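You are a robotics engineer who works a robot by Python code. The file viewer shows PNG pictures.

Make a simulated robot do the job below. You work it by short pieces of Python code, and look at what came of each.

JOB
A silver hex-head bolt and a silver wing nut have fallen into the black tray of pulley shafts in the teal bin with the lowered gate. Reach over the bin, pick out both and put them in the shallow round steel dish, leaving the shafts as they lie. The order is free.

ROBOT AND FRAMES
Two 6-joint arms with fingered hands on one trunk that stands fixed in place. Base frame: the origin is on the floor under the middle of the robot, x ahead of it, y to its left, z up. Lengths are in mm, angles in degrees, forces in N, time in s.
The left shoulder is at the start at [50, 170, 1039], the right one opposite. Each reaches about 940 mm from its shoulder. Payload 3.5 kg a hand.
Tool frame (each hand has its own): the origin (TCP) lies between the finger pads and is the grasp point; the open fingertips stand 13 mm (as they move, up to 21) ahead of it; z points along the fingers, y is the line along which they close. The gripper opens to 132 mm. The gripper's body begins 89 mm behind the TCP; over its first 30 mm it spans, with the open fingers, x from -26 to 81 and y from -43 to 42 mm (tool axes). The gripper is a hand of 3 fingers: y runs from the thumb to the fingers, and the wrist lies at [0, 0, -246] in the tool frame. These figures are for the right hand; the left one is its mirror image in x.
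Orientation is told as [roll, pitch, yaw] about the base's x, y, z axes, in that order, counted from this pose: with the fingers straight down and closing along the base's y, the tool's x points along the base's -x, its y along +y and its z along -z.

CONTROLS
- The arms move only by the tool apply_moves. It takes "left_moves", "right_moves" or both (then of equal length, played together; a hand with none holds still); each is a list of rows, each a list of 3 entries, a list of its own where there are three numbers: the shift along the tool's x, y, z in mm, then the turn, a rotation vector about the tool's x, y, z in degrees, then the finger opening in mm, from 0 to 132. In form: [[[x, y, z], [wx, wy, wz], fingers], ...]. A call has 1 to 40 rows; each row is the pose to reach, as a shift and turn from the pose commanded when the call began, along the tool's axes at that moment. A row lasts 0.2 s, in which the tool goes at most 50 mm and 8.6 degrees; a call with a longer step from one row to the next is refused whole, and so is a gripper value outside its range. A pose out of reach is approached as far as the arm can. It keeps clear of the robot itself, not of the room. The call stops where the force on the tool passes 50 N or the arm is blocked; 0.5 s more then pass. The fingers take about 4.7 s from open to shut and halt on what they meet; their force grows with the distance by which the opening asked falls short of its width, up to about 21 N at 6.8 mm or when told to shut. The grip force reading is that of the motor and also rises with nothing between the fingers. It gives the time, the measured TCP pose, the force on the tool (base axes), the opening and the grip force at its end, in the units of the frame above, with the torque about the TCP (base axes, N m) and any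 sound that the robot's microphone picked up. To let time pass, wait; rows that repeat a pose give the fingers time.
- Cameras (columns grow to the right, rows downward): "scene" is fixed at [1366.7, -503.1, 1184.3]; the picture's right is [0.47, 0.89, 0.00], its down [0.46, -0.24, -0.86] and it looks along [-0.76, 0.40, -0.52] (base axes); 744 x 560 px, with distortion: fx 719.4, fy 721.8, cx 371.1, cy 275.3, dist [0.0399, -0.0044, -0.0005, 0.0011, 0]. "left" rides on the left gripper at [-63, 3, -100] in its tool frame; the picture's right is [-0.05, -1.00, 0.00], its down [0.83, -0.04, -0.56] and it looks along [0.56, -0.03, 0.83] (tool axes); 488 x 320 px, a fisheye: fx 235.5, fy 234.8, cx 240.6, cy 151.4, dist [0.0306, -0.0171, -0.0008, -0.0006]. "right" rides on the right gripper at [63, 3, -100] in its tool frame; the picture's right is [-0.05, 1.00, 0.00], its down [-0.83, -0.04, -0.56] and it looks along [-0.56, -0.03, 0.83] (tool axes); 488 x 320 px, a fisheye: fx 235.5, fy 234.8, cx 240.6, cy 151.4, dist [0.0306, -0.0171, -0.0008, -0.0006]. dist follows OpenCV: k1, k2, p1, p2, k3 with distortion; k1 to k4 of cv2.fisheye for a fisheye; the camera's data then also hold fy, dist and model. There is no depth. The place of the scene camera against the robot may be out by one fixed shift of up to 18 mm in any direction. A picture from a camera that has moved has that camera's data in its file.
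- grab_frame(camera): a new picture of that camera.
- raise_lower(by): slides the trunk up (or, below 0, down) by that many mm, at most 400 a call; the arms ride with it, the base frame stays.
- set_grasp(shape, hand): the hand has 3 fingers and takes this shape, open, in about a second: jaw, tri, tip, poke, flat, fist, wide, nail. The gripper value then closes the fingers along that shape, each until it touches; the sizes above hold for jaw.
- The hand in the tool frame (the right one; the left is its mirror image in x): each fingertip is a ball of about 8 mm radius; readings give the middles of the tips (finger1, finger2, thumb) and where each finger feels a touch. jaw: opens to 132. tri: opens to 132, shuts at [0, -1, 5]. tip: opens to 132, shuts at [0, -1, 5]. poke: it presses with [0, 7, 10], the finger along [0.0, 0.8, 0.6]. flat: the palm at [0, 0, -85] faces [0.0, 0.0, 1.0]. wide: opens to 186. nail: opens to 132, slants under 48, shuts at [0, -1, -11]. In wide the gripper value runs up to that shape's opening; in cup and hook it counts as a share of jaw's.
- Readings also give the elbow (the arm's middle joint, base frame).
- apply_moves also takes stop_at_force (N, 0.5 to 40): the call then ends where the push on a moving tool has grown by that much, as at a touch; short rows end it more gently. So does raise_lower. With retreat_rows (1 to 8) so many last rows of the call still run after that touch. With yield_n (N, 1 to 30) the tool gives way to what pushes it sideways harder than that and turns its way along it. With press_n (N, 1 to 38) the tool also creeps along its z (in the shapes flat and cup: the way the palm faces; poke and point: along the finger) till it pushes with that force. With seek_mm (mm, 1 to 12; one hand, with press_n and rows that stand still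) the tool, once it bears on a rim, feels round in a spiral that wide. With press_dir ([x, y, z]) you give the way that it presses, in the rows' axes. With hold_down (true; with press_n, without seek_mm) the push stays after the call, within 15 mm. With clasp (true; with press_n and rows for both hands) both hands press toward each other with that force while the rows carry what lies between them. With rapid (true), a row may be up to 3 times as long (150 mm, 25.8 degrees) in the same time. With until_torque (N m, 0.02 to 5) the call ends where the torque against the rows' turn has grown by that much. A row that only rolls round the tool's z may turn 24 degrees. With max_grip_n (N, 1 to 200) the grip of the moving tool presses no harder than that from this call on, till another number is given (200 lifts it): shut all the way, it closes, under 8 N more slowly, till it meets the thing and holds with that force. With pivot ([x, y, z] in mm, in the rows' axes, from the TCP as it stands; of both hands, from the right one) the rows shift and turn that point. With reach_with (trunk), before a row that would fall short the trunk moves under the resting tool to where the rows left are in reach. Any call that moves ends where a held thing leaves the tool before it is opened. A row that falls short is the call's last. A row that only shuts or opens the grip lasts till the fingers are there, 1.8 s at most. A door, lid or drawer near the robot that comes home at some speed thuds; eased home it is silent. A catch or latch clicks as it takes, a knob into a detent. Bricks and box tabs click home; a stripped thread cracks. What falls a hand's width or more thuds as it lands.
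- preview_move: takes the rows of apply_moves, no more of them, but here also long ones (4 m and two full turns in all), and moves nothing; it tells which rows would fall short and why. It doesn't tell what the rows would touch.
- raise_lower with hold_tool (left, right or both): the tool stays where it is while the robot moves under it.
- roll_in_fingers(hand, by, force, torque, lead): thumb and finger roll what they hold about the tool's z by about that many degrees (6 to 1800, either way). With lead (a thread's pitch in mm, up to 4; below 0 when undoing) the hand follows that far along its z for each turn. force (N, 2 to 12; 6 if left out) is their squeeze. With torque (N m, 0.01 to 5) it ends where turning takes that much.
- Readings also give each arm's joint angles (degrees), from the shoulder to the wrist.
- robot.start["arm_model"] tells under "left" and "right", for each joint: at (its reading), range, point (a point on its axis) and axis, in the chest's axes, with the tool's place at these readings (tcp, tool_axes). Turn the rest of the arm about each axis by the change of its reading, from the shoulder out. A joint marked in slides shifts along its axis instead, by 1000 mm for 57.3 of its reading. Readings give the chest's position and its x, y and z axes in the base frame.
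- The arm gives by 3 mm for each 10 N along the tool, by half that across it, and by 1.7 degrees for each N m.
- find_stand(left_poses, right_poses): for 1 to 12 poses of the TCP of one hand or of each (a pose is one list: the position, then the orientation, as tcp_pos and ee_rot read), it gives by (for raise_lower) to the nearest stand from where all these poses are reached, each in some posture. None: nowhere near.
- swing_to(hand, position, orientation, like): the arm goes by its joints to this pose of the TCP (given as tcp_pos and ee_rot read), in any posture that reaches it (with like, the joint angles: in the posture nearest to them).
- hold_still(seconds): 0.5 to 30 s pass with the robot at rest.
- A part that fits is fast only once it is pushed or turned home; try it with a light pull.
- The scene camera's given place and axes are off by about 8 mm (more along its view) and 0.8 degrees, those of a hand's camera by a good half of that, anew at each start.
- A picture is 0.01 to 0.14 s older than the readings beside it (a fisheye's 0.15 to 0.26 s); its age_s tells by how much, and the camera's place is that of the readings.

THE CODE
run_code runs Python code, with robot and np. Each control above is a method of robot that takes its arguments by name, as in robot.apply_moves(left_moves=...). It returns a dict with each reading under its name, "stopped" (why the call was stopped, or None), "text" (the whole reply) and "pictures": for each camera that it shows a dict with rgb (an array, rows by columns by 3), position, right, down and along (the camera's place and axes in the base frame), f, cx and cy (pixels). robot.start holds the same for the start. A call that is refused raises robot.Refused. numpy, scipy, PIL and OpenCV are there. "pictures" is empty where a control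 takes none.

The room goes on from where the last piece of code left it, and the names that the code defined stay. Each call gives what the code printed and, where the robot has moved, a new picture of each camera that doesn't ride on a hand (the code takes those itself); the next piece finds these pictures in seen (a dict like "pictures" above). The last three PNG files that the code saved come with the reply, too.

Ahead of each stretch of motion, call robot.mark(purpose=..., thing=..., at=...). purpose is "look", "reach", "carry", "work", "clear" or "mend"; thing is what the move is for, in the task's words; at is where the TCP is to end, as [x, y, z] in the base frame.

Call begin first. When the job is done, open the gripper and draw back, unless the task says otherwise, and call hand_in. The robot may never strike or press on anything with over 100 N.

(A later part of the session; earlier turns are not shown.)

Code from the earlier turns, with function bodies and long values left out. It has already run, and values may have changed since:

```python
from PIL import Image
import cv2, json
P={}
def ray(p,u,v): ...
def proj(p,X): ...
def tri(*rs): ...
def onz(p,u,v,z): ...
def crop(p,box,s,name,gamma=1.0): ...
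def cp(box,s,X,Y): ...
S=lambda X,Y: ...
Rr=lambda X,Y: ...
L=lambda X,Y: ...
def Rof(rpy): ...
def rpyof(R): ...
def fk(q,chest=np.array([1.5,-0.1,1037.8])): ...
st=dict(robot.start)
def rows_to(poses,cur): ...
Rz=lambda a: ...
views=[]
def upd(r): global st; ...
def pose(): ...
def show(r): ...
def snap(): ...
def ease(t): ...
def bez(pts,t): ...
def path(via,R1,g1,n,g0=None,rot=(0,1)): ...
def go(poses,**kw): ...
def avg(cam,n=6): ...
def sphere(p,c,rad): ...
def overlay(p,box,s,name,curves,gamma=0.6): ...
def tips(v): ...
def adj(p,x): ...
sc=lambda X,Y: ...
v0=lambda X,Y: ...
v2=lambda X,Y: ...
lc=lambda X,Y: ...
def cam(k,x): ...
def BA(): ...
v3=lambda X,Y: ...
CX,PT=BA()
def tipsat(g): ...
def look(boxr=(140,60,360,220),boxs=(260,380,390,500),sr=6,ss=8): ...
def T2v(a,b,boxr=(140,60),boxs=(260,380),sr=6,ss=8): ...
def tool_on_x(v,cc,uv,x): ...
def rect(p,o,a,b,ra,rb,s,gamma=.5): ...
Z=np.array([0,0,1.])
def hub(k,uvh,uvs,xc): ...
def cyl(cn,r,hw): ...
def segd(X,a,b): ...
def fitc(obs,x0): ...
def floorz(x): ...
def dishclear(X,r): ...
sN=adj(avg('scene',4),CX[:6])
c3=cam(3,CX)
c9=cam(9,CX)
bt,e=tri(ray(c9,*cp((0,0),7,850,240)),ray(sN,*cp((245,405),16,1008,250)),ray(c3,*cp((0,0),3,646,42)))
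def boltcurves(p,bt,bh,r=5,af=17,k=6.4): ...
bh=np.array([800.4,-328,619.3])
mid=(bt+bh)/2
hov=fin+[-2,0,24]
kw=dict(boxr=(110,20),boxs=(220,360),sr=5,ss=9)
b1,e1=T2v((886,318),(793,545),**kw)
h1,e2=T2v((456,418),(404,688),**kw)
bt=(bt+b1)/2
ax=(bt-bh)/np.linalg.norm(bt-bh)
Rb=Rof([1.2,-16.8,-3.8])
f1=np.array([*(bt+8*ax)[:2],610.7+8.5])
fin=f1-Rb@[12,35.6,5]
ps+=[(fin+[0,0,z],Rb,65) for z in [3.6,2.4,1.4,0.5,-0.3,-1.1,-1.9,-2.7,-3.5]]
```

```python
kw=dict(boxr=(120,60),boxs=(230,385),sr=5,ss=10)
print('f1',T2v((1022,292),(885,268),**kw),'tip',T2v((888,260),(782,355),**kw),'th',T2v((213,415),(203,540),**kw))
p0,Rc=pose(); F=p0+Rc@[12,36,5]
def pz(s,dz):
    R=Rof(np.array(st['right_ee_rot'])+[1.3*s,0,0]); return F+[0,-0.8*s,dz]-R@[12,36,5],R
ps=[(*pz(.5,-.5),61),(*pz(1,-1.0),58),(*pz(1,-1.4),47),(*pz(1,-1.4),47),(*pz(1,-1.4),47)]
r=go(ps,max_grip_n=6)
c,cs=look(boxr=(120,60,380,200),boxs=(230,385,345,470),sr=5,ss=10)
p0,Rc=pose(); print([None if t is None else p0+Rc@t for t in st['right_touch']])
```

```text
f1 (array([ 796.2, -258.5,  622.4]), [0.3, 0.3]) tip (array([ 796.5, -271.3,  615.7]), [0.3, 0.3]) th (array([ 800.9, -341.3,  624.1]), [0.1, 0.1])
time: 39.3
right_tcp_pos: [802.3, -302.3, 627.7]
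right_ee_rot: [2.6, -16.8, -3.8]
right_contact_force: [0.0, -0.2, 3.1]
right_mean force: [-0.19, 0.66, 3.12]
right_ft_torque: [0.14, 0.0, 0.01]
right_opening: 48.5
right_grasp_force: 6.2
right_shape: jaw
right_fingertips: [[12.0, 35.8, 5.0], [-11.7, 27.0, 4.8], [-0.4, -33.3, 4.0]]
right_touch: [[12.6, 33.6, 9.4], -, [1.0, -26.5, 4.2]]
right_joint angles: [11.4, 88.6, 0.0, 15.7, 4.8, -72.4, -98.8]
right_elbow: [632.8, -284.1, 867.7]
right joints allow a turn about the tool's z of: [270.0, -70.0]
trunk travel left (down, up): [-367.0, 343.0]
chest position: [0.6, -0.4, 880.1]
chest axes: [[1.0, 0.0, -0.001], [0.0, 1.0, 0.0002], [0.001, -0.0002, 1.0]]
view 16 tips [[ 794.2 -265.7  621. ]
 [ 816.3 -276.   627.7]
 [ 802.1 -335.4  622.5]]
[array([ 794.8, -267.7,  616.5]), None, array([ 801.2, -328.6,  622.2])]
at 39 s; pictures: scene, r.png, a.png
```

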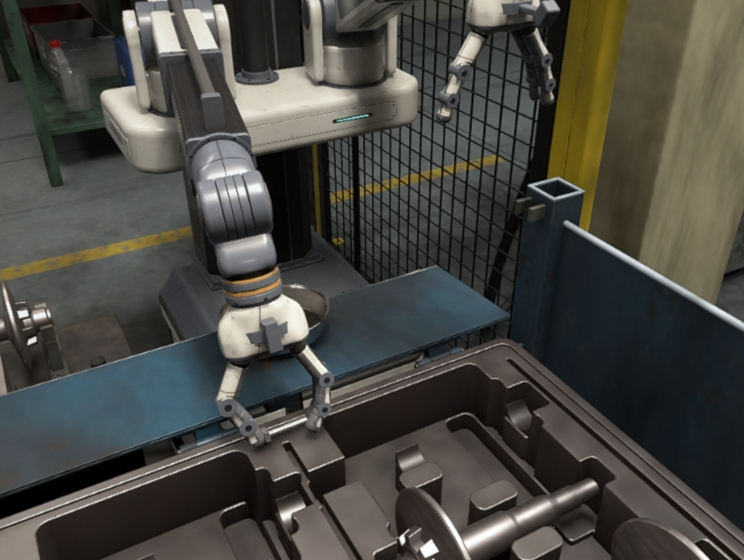

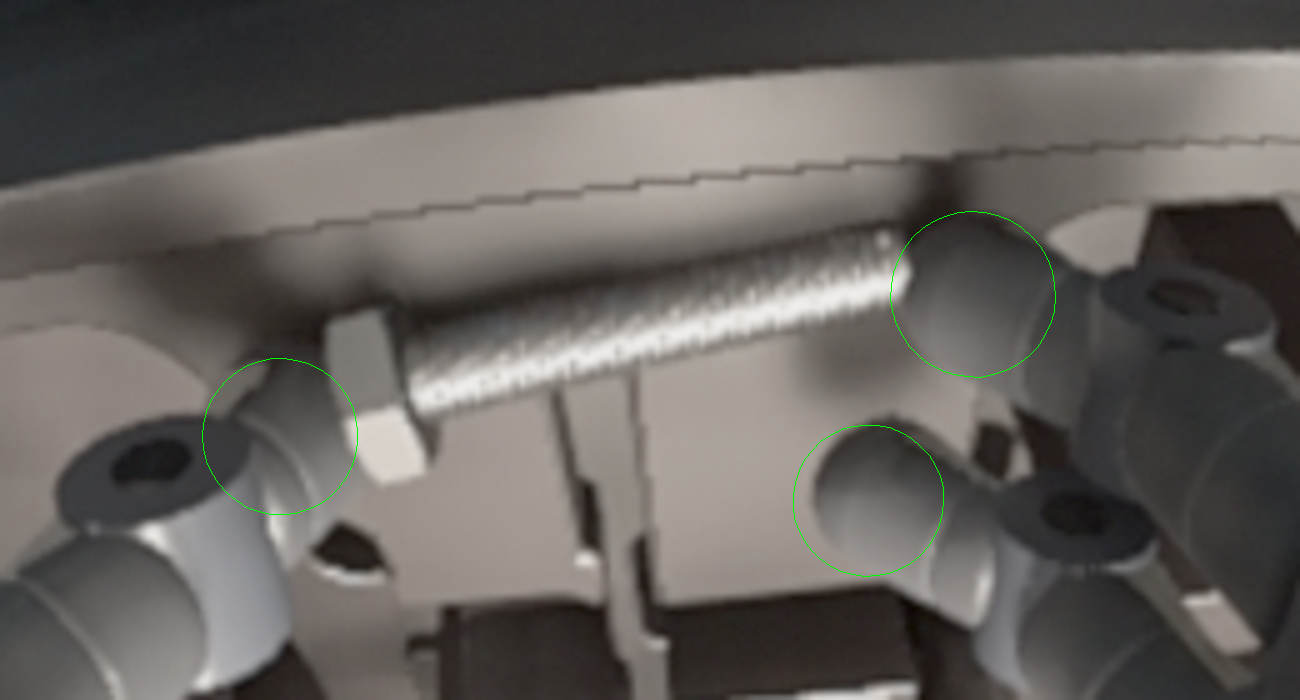

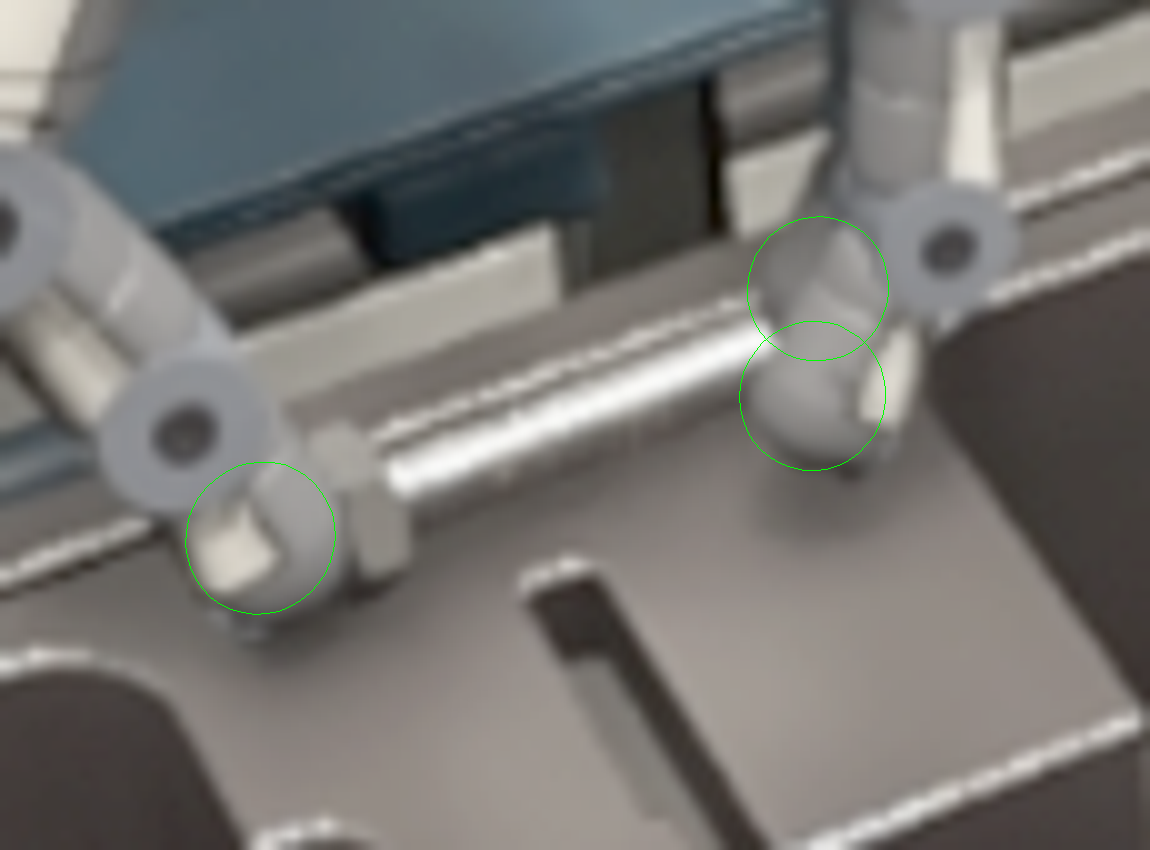

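```python
robot.mark(purpose='carry',thing='silver hex-head bolt',at=[612,-231,622])
p0,Rc=pose()
ps=[(p0+[0,0,dz],Rc,47) for dz in [1,3.5,8,14,20,24,25,25]]
r=go(ps)
c,cs=look(boxr=(120,60,380,200),boxs=(230,365,345,470),sr=5,ss=9)
```

```text
time: 41.0
right_tcp_pos: [801.3, -301.4, 649.9]
right_ee_rot: [2.2, -16.6, -3.8]
right_contact_force: [-1.2, -0.9, 0.1]
right_ft_torque: [0.02, -0.02, 0.03]
right_opening: 48.4
right_grasp_force: 4.2
right_shape: jaw
right_fingertips: [[12.0, 35.8, 5.0], [-11.4, 27.7, 4.9], [-0.3, -34.0, 4.3]]
right_touch: [[11.2, 29.7, 6.2], -, [1.9, -27.0, 5.2]]
right_joint angles: [11.3, 90.6, 0.0, 15.7, 4.5, -74.2, -98.5]
right_elbow: [631.5, -286.4, 886.6]
right joints allow a turn about the tool's z of: [270.0, -70.0]
trunk travel left (down, up): [-367.0, 343.0]
chest position: [0.8, -0.5, 880.1]
chest axes: [[1.0, 0.0, -0.0013], [0.0, 1.0, 0.0003], [0.0013, -0.0003, 1.0]]
view 17 tips [[ 793.2 -264.8  643. ]
 [ 815.1 -274.4  649.5]
 [ 800.9 -335.3  644.6]]
at 41 s; pictures: scene, r.png, a.png
```

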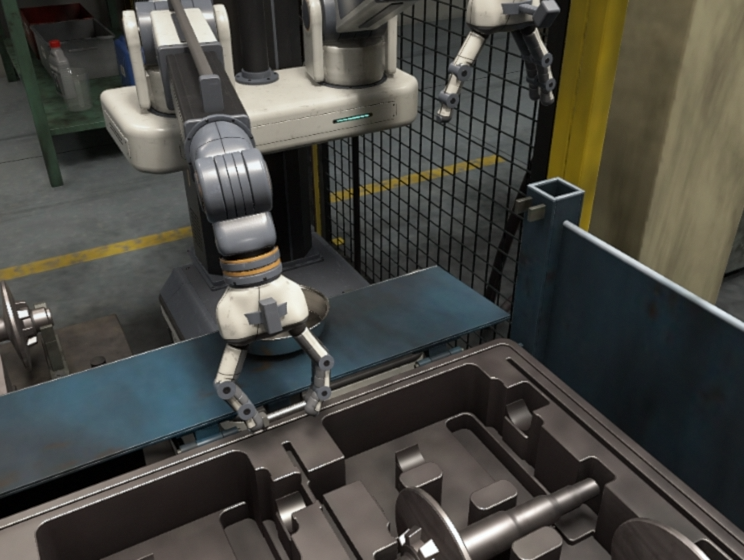

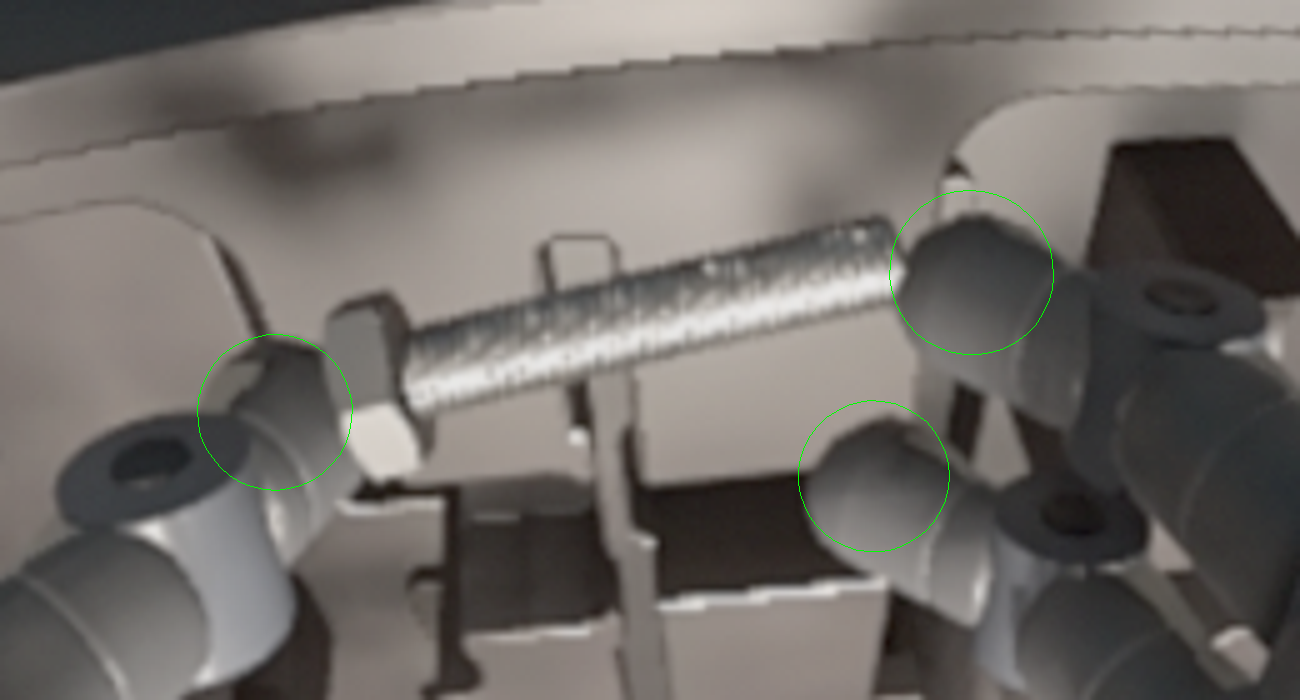

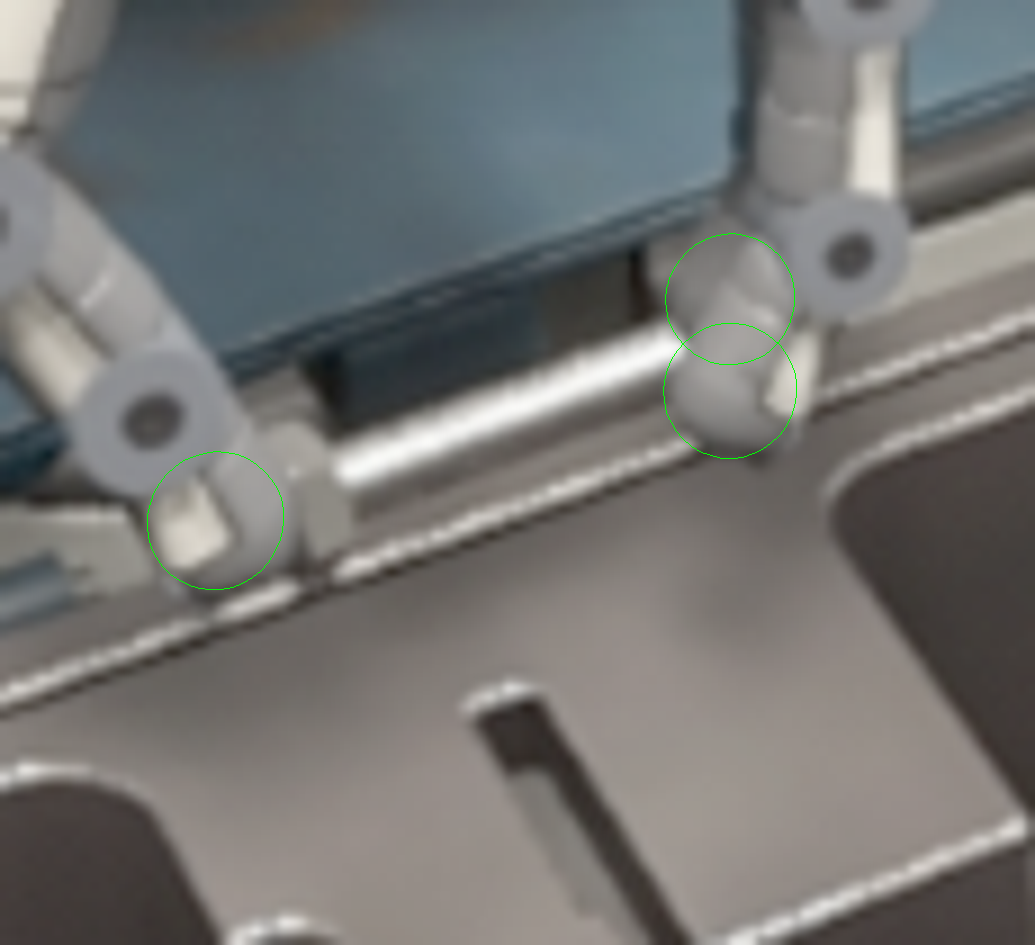

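```python
r=upd(robot.hold_still(seconds=1.0)); show(r)
c,cs=look(boxr=(120,60,380,200),boxs=(230,365,345,470),sr=5,ss=9)
def g_(k): return cv2.cvtColor(views[k][0]['rgb'],cv2.COLOR_RGB2GRAY)
ims=[np.array(Image.fromarray((255*(views[k][0]['rgb']/255.)**.6).astype(np.uint8)).crop((165,95,335,160)).resize((1190,455),Image.BICUBIC)) for k in (16,17,18)]
Image.fromarray(np.vstack(ims)).save('b.png')
for k in (16,17,18): print(k,g_(k)[100:126,292])
```

```text
time: 42.0
right_tcp_pos: [801.3, -301.5, 649.9]
right_ee_rot: [2.3, -16.6, -3.8]
right_contact_force: [-0.6, -0.1, -0.3]
right_mean force: [0.18, 0.15, -0.37]
right_ft_torque: [0.03, 0.02, 0.0]
right_opening: 48.4
right_grasp_force: 4.5
right_shape: jaw
right_fingertips: [[12.0, 35.8, 5.0], [-11.4, 27.7, 4.9], [-0.3, -34.0, 4.3]]
right_touch: [[11.1, 30.2, 5.6], -, [0.7, -27.3, 5.0]]
right_joint angles: [11.3, 90.6, 0.0, 15.7, 4.5, -74.2, -98.5]
right_elbow: [631.5, -286.4, 886.6]
trunk travel left (down, up): [-367.0, 343.0]
chest position: [0.8, -0.5, 880.1]
chest axes: [[1.0, 0.0, -0.0013], [0.0, 1.0, 0.0003], [0.0013, -0.0003, 1.0]]
view 18 tips [[ 793.2 -264.9  643.1]
 [ 815.1 -274.5  649.5]
 [ 801.  -335.4  644.6]]
16 [ 64  60  55  47  31  20  26  36  43  50  56  66  73  89 114 144 189 218
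 226 217 188 123  73  52  49  52]
17 [ 78  79  76  58  27  47 100 107  78  57  65  81  95 117 153 192 213 216
 196 159 114  83  98 119 126 125]
18 [ 84  86  82  62  32  55 108 112  83  61  71  88 102 125 162 202 225 229
 208 168 119  88 104 126 135 135]
at 42 s; pictures: scene, r.png, a.png, b.png
```

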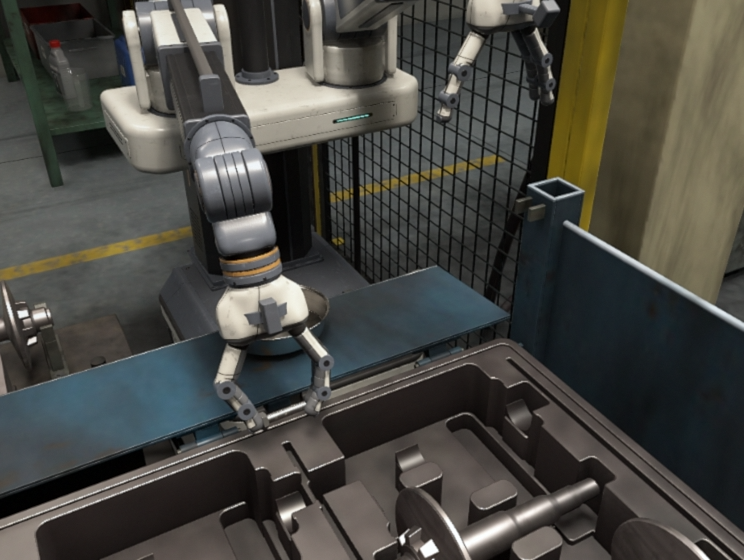

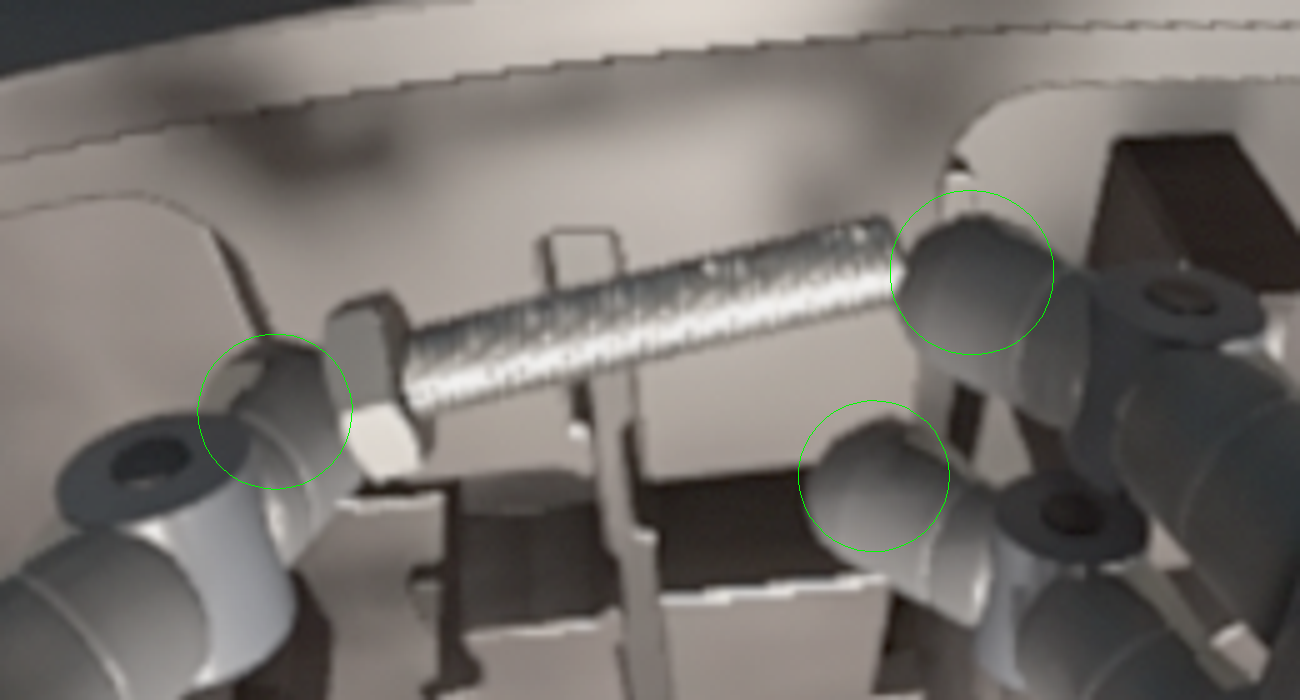

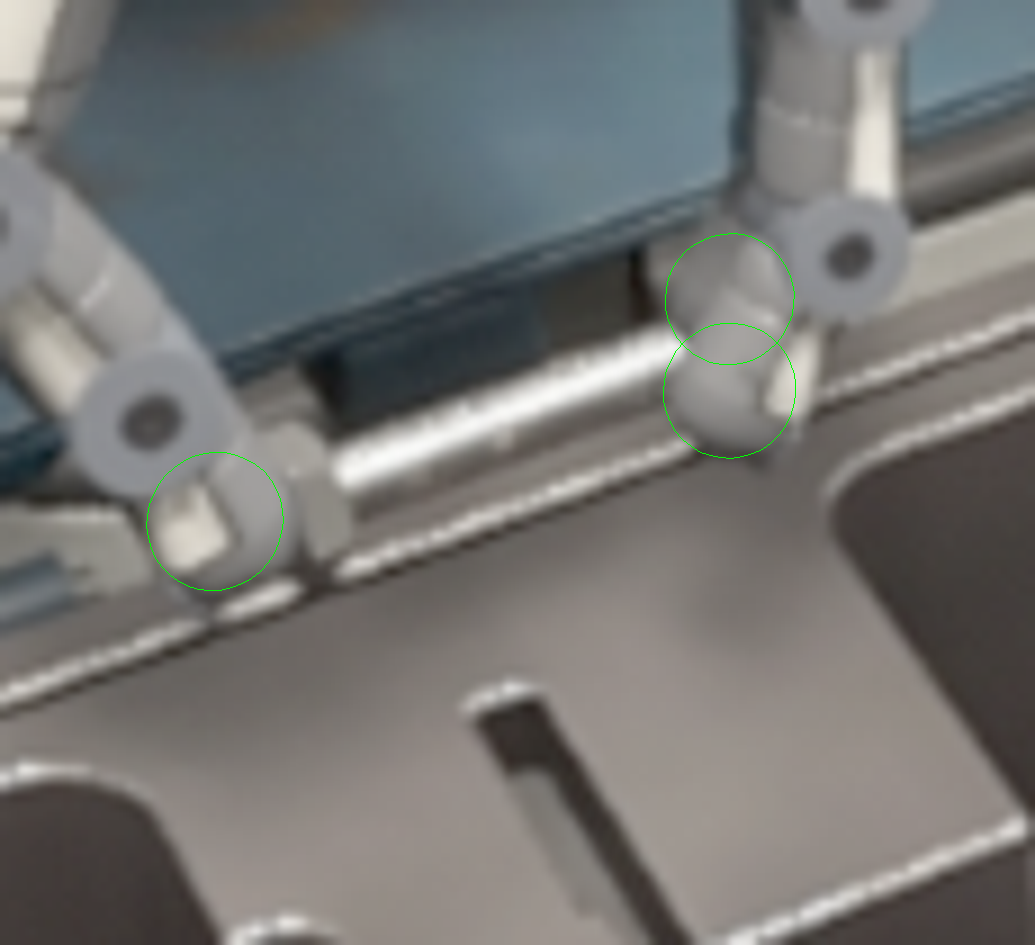

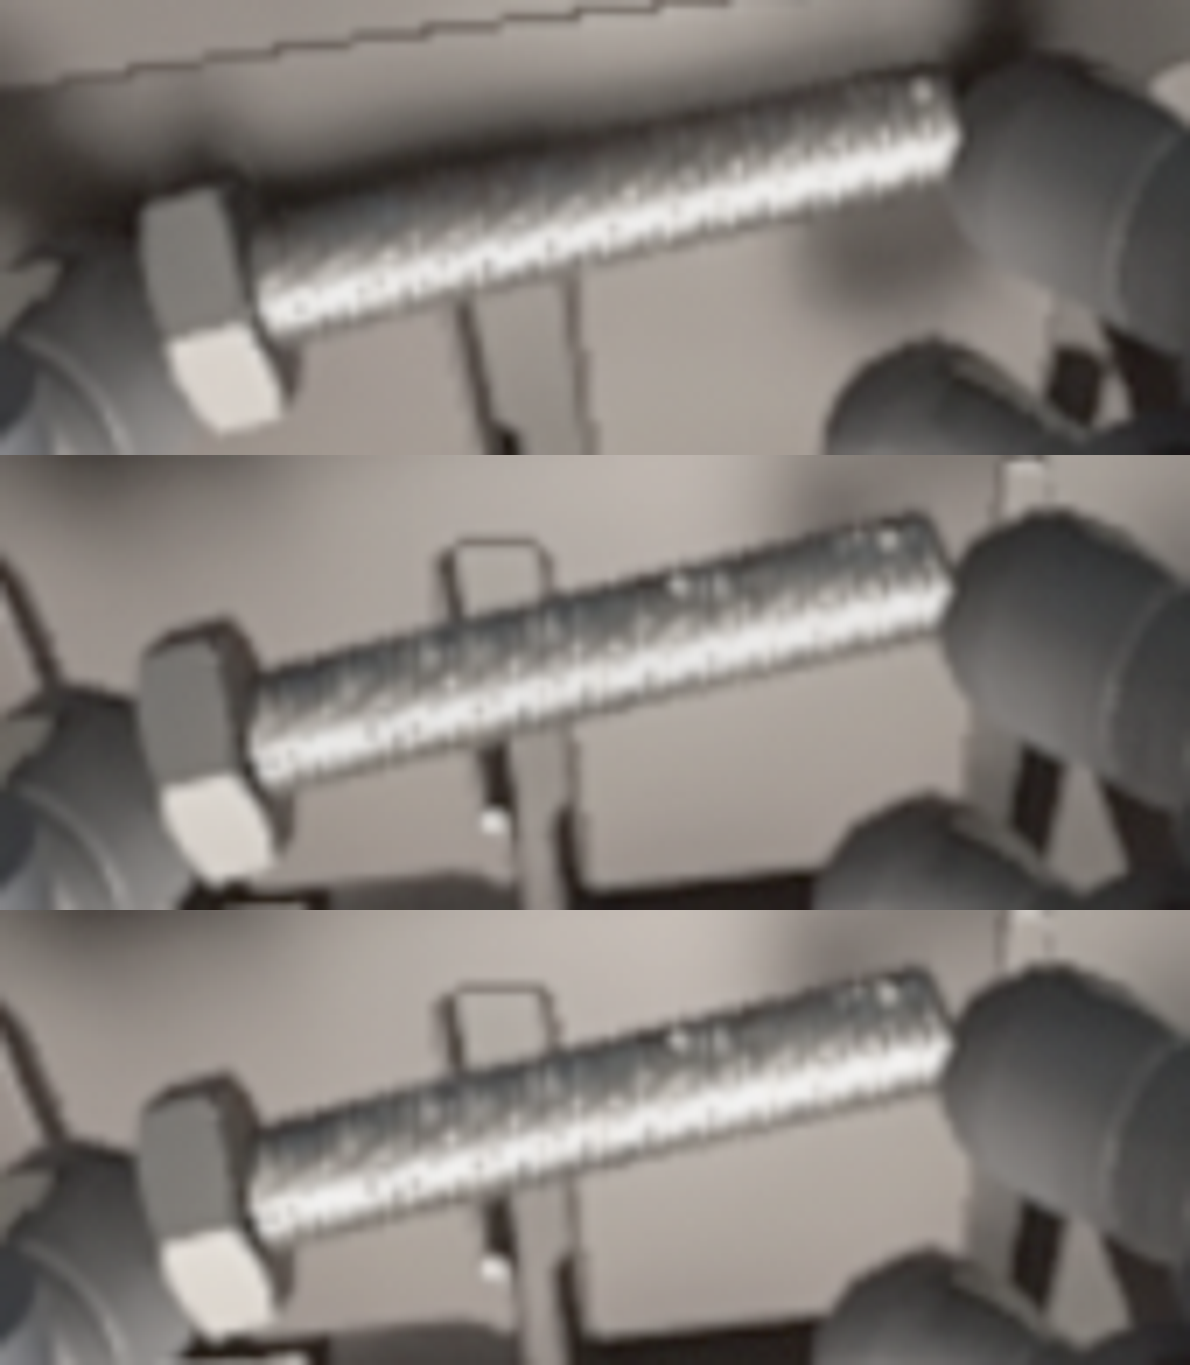

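```python
print('nut far wing',onz(sN,*cp((205,255),8,585,438),floorz(585)+17.5))
handj=np.array([[0,-41,4],[4,-47,-17],[-4,-47,-17],[0,-58,-48],[12,40,5],[-12,40,5],[15,49,-15],[-15,49,-15],[16,55,-48],[-16,55,-48],[70,3,-100],[2,-24,7]],float)
hrj=np.array([9,10,10,13,9,9,10,10,11,11,22,10])
Rd=Rof([2.3,-18,-3.8])
tgt=np.array([606,-230.5,floorz(606)+11])-Rd@[6,1,4.6]; print(tgt)
p0,_=pose()
ps=path([[770,-290,695],[tgt[0]+10,tgt[1],722],tgt+[0,0,55],tgt+[0,0,4]],Rd,47,20)
cl_=[float(round(dishclear(handj@R.T+p,hrj).min(),1)) for p,R,g in ps]; print(cl_)
pv=robot.preview_move(right_moves=rows_to(ps,pose()))['text']; print(pv)
if min(cl_)>3 and pv.startswith('every'):
    robot.mark(purpose='carry',thing='silver hex-head bolt',at=list(map(float,tgt)))
    r=go(ps)
    c,cs=look(boxr=(90,0,410,240),boxs=(205,255,345,370),sr=4,ss=8)
```

```text
nut far wing [ 579.1 -219.2  619.6]
[ 610.2 -232.   620.9]
[81.9, 83.2, 85.2, 87.8, 87.4, 75.6, 60.7, 48.0, 40.8, 37.8, 34.6, 33.2, 29.1, 24.8, 20.7, 17.3, 15.5, 14.0, 13.0, 12.4]
every row is in reach
right fingertips at the last pose, as now bent (base frame): [[603.0, -195.0, 618.0], [626.0, -204.0, 625.0], [611.0, -265.0, 620.0]]
time: 46.3
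right_tcp_pos: [610.7, -232.2, 624.8]
right_ee_rot: [2.2, -18.0, -3.9]
right_contact_force: [-0.8, 0.1, -0.5]
right_ft_torque: [0.02, 0.0, -0.02]
right_opening: 48.4
right_grasp_force: 4.5
right_shape: jaw
right_fingertips: [[12.0, 35.8, 5.0], [-11.4, 27.7, 4.9], [-0.3, -34.0, 4.3]]
right_touch: [[12.2, 29.4, 6.1], -, [1.0, -27.6, 5.6]]
right_joint angles: [7.8, 87.5, 0.0, 3.9, 3.7, -69.6, -95.1]
right_elbow: [434.3, -225.3, 861.2]
right joints allow a turn about the tool's z of: [260.0, -70.0]
trunk travel left (down, up): [-367.0, 343.0]
chest position: [0.6, -0.4, 880.1]
chest axes: [[1.0, 0.0, -0.0011], [0.0, 1.0, 0.0002], [0.0011, -0.0002, 1.0]]
view 19 tips [[ 602.9 -195.6  617.6]
 [ 624.6 -205.2  624.7]
 [ 610.4 -266.1  619.6]]
at 46 s; pictures: scene, r.png, a.png
```

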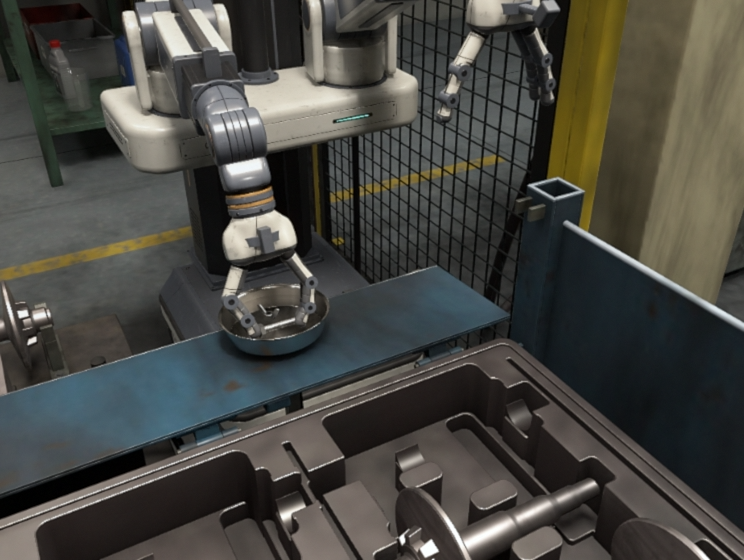

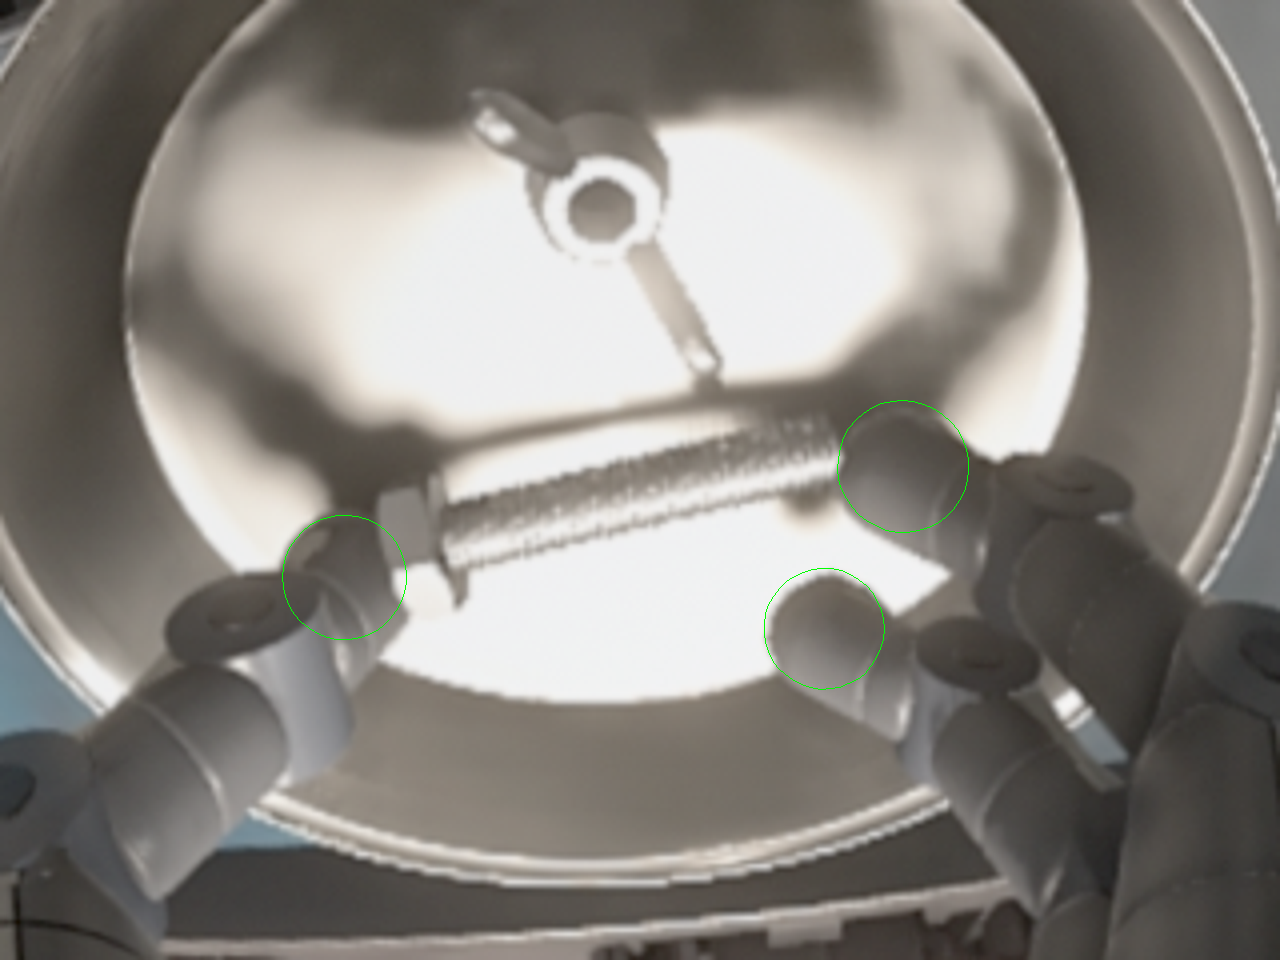

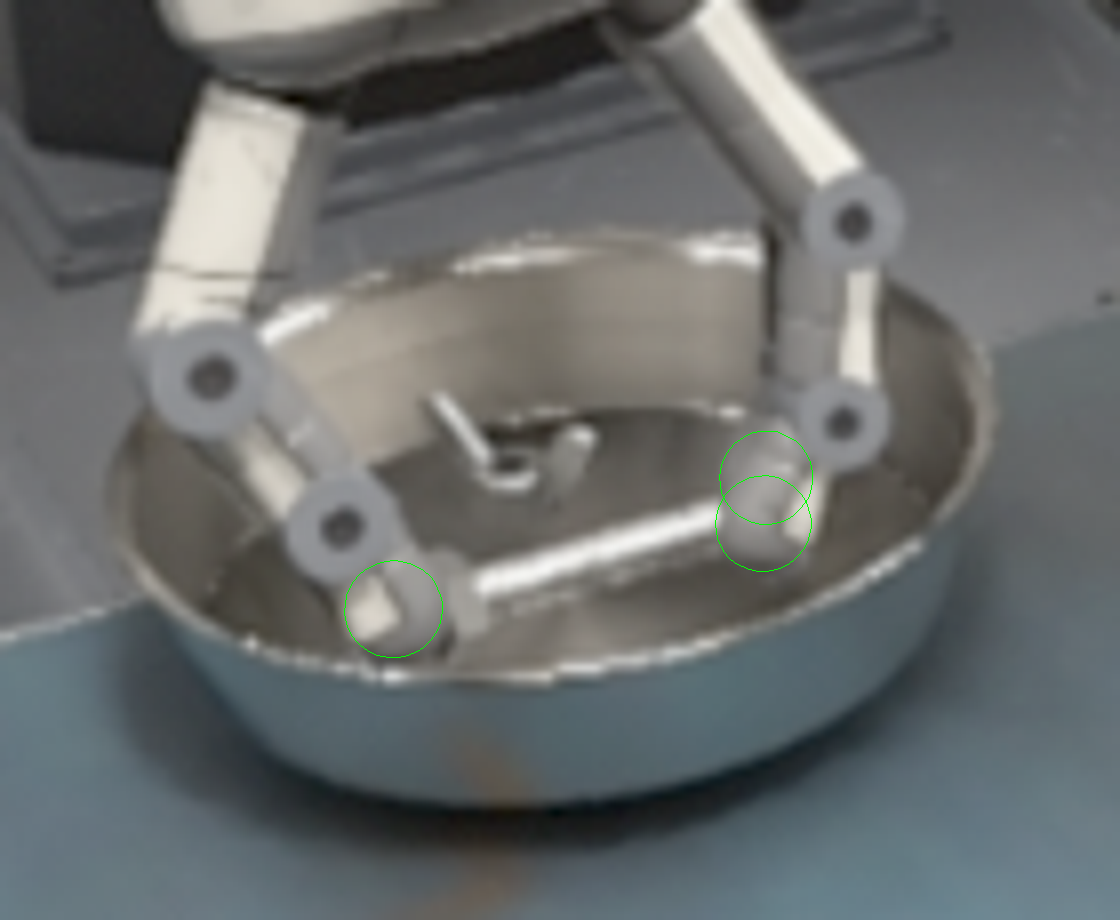

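```python
p0,Rc=pose()
r=go([(p0+[0,0,dz],Rc,47) for dz in [-1.3,-2.4,-3.2]],stop_at_force=2.5)
p0,Rc=pose()
end=np.array([560,-275,770.])
robot.mark(purpose='clear',thing='silver hex-head bolt',at=list(map(float,end)))
ps=path([p0+[0,0,70],p0+[-5,-5,115],end],Rof([0,-5,0]),66,9,rot=(0.35,1))
ps=[(p0,Rc,66)]+[(p,R,g) for (p,R,_),g in zip(ps,[66,66,66,72,78,84,90,96,100])]
r=go(ps)
sN2=adj(avg('scene',3),CX[:6]); crop(sN2,(205,255,345,370),8,'a.png',0.8)
a0=cv2.GaussianBlur(P['scene']['rgb'],(3,3),0).astype(float); a1=cv2.GaussianBlur(sN2['rgb'],(3,3),0).astype(float)
a1*=a0[380:].mean()/a1[380:].mean()
Image.fromarray(np.clip(np.abs(a1-a0)*4,0,255).astype(np.uint8)).save('b.png')
```

```text
time: 47.4
right_tcp_pos: [610.8, -232.0, 624.3]
right_ee_rot: [2.2, -18.0, -3.9]
right_contact_force: [0.0, -0.2, 1.1]
right_ft_torque: [-0.05, -0.02, 0.01]
right_opening: 48.4
right_grasp_force: 4.5
right_shape: jaw
right_fingertips: [[12.0, 35.8, 5.0], [-11.4, 27.7, 4.9], [-0.3, -34.0, 4.3]]
right_touch: [[10.8, 30.5, 5.4], -, [0.7, -26.1, 5.5]]
right_joint angles: [7.8, 87.4, 0.0, 4.0, 3.7, -69.6, -95.1]
right_elbow: [434.3, -225.3, 861.2]
right joints allow a turn about the tool's z of: [260.0, -70.0]
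trunk travel left (down, up): [-366.0, 344.0]
chest position: [0.5, -0.4, 880.1]
chest axes: [[1.0, 0.0, -0.0009], [0.0, 1.0, 0.0002], [0.0009, -0.0002, 1.0]]
stopped in row 3 (right hand): the force on the tool changed by as much as was asked; the commanded pose now lies on the row's line, as far along as the tool got
time: 50.7
right_tcp_pos: [560.4, -275.2, 768.2]
right_ee_rot: [0.1, -5.6, 0.1]
right_contact_force: [1.0, 0.7, -0.9]
right_ft_torque: [-0.01, 0.0, 0.0]
right_opening: 98.8
right_grasp_force: 0.0
right_shape: jaw
right_fingertips: [[11.8, 56.4, 5.8], [-12.0, 56.5, 5.2], [-0.5, -58.8, 4.5]]
right_joint angles: [12.4, 105.1, 0.0, 5.4, 1.3, -99.5, -102.2]
right_elbow: [439.1, -256.8, 987.1]
right joints allow a turn about the tool's z of: [270.0, -70.0]
trunk travel left (down, up): [-366.0, 344.0]
chest position: [0.6, -0.4, 880.1]
chest axes: [[1.0, 0.0, -0.001], [0.0, 1.0, 0.0003], [0.001, -0.0003, 1.0]]
at 51 s; pictures: scene, a.png, b.png
```

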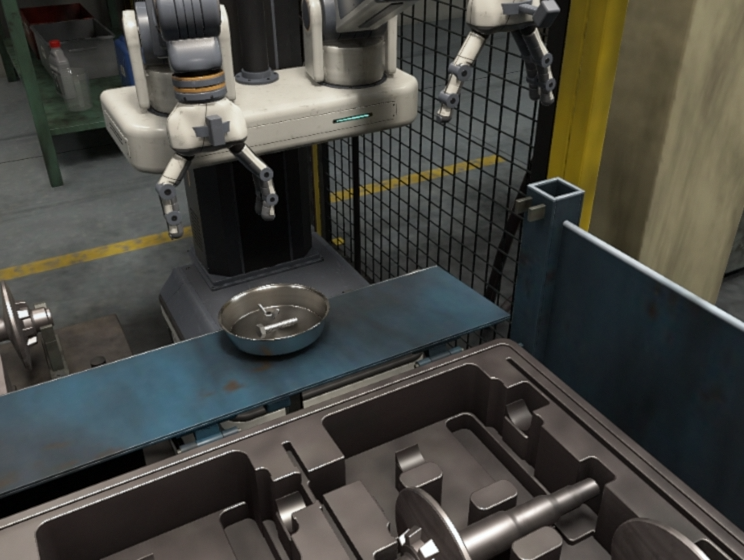

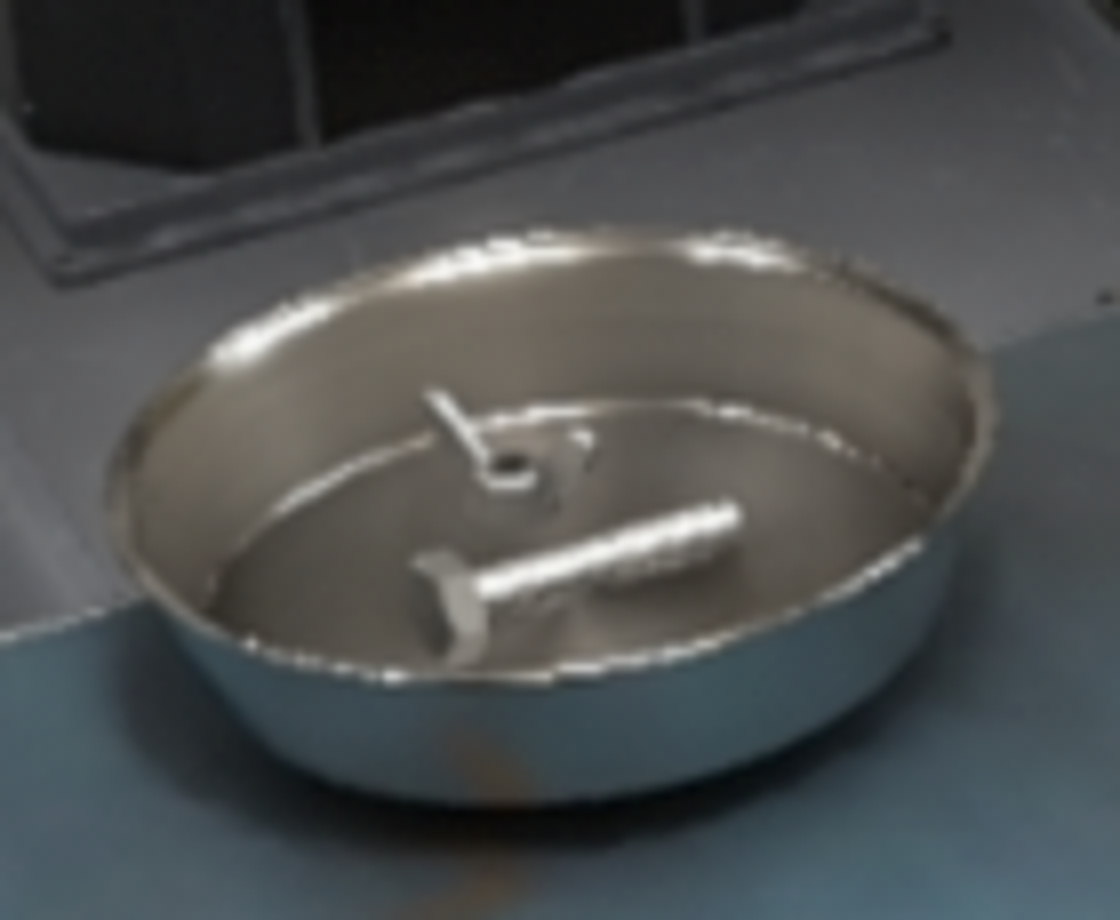

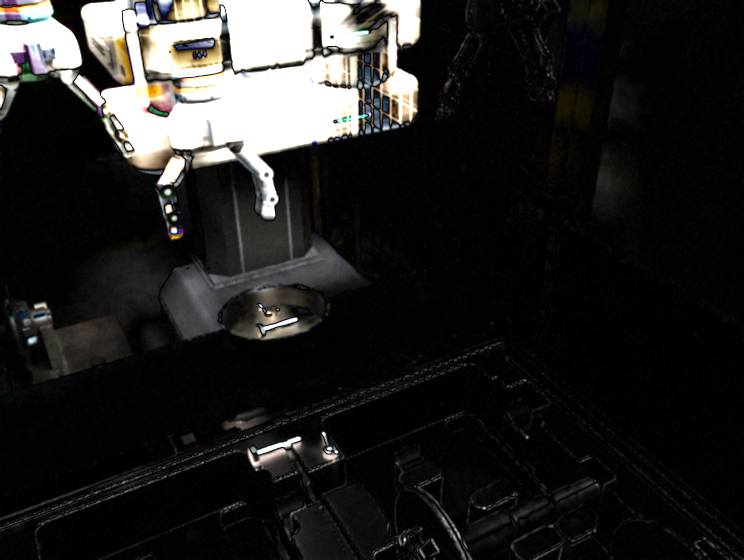

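Request:
hand_in()

```text
Handed in.
```

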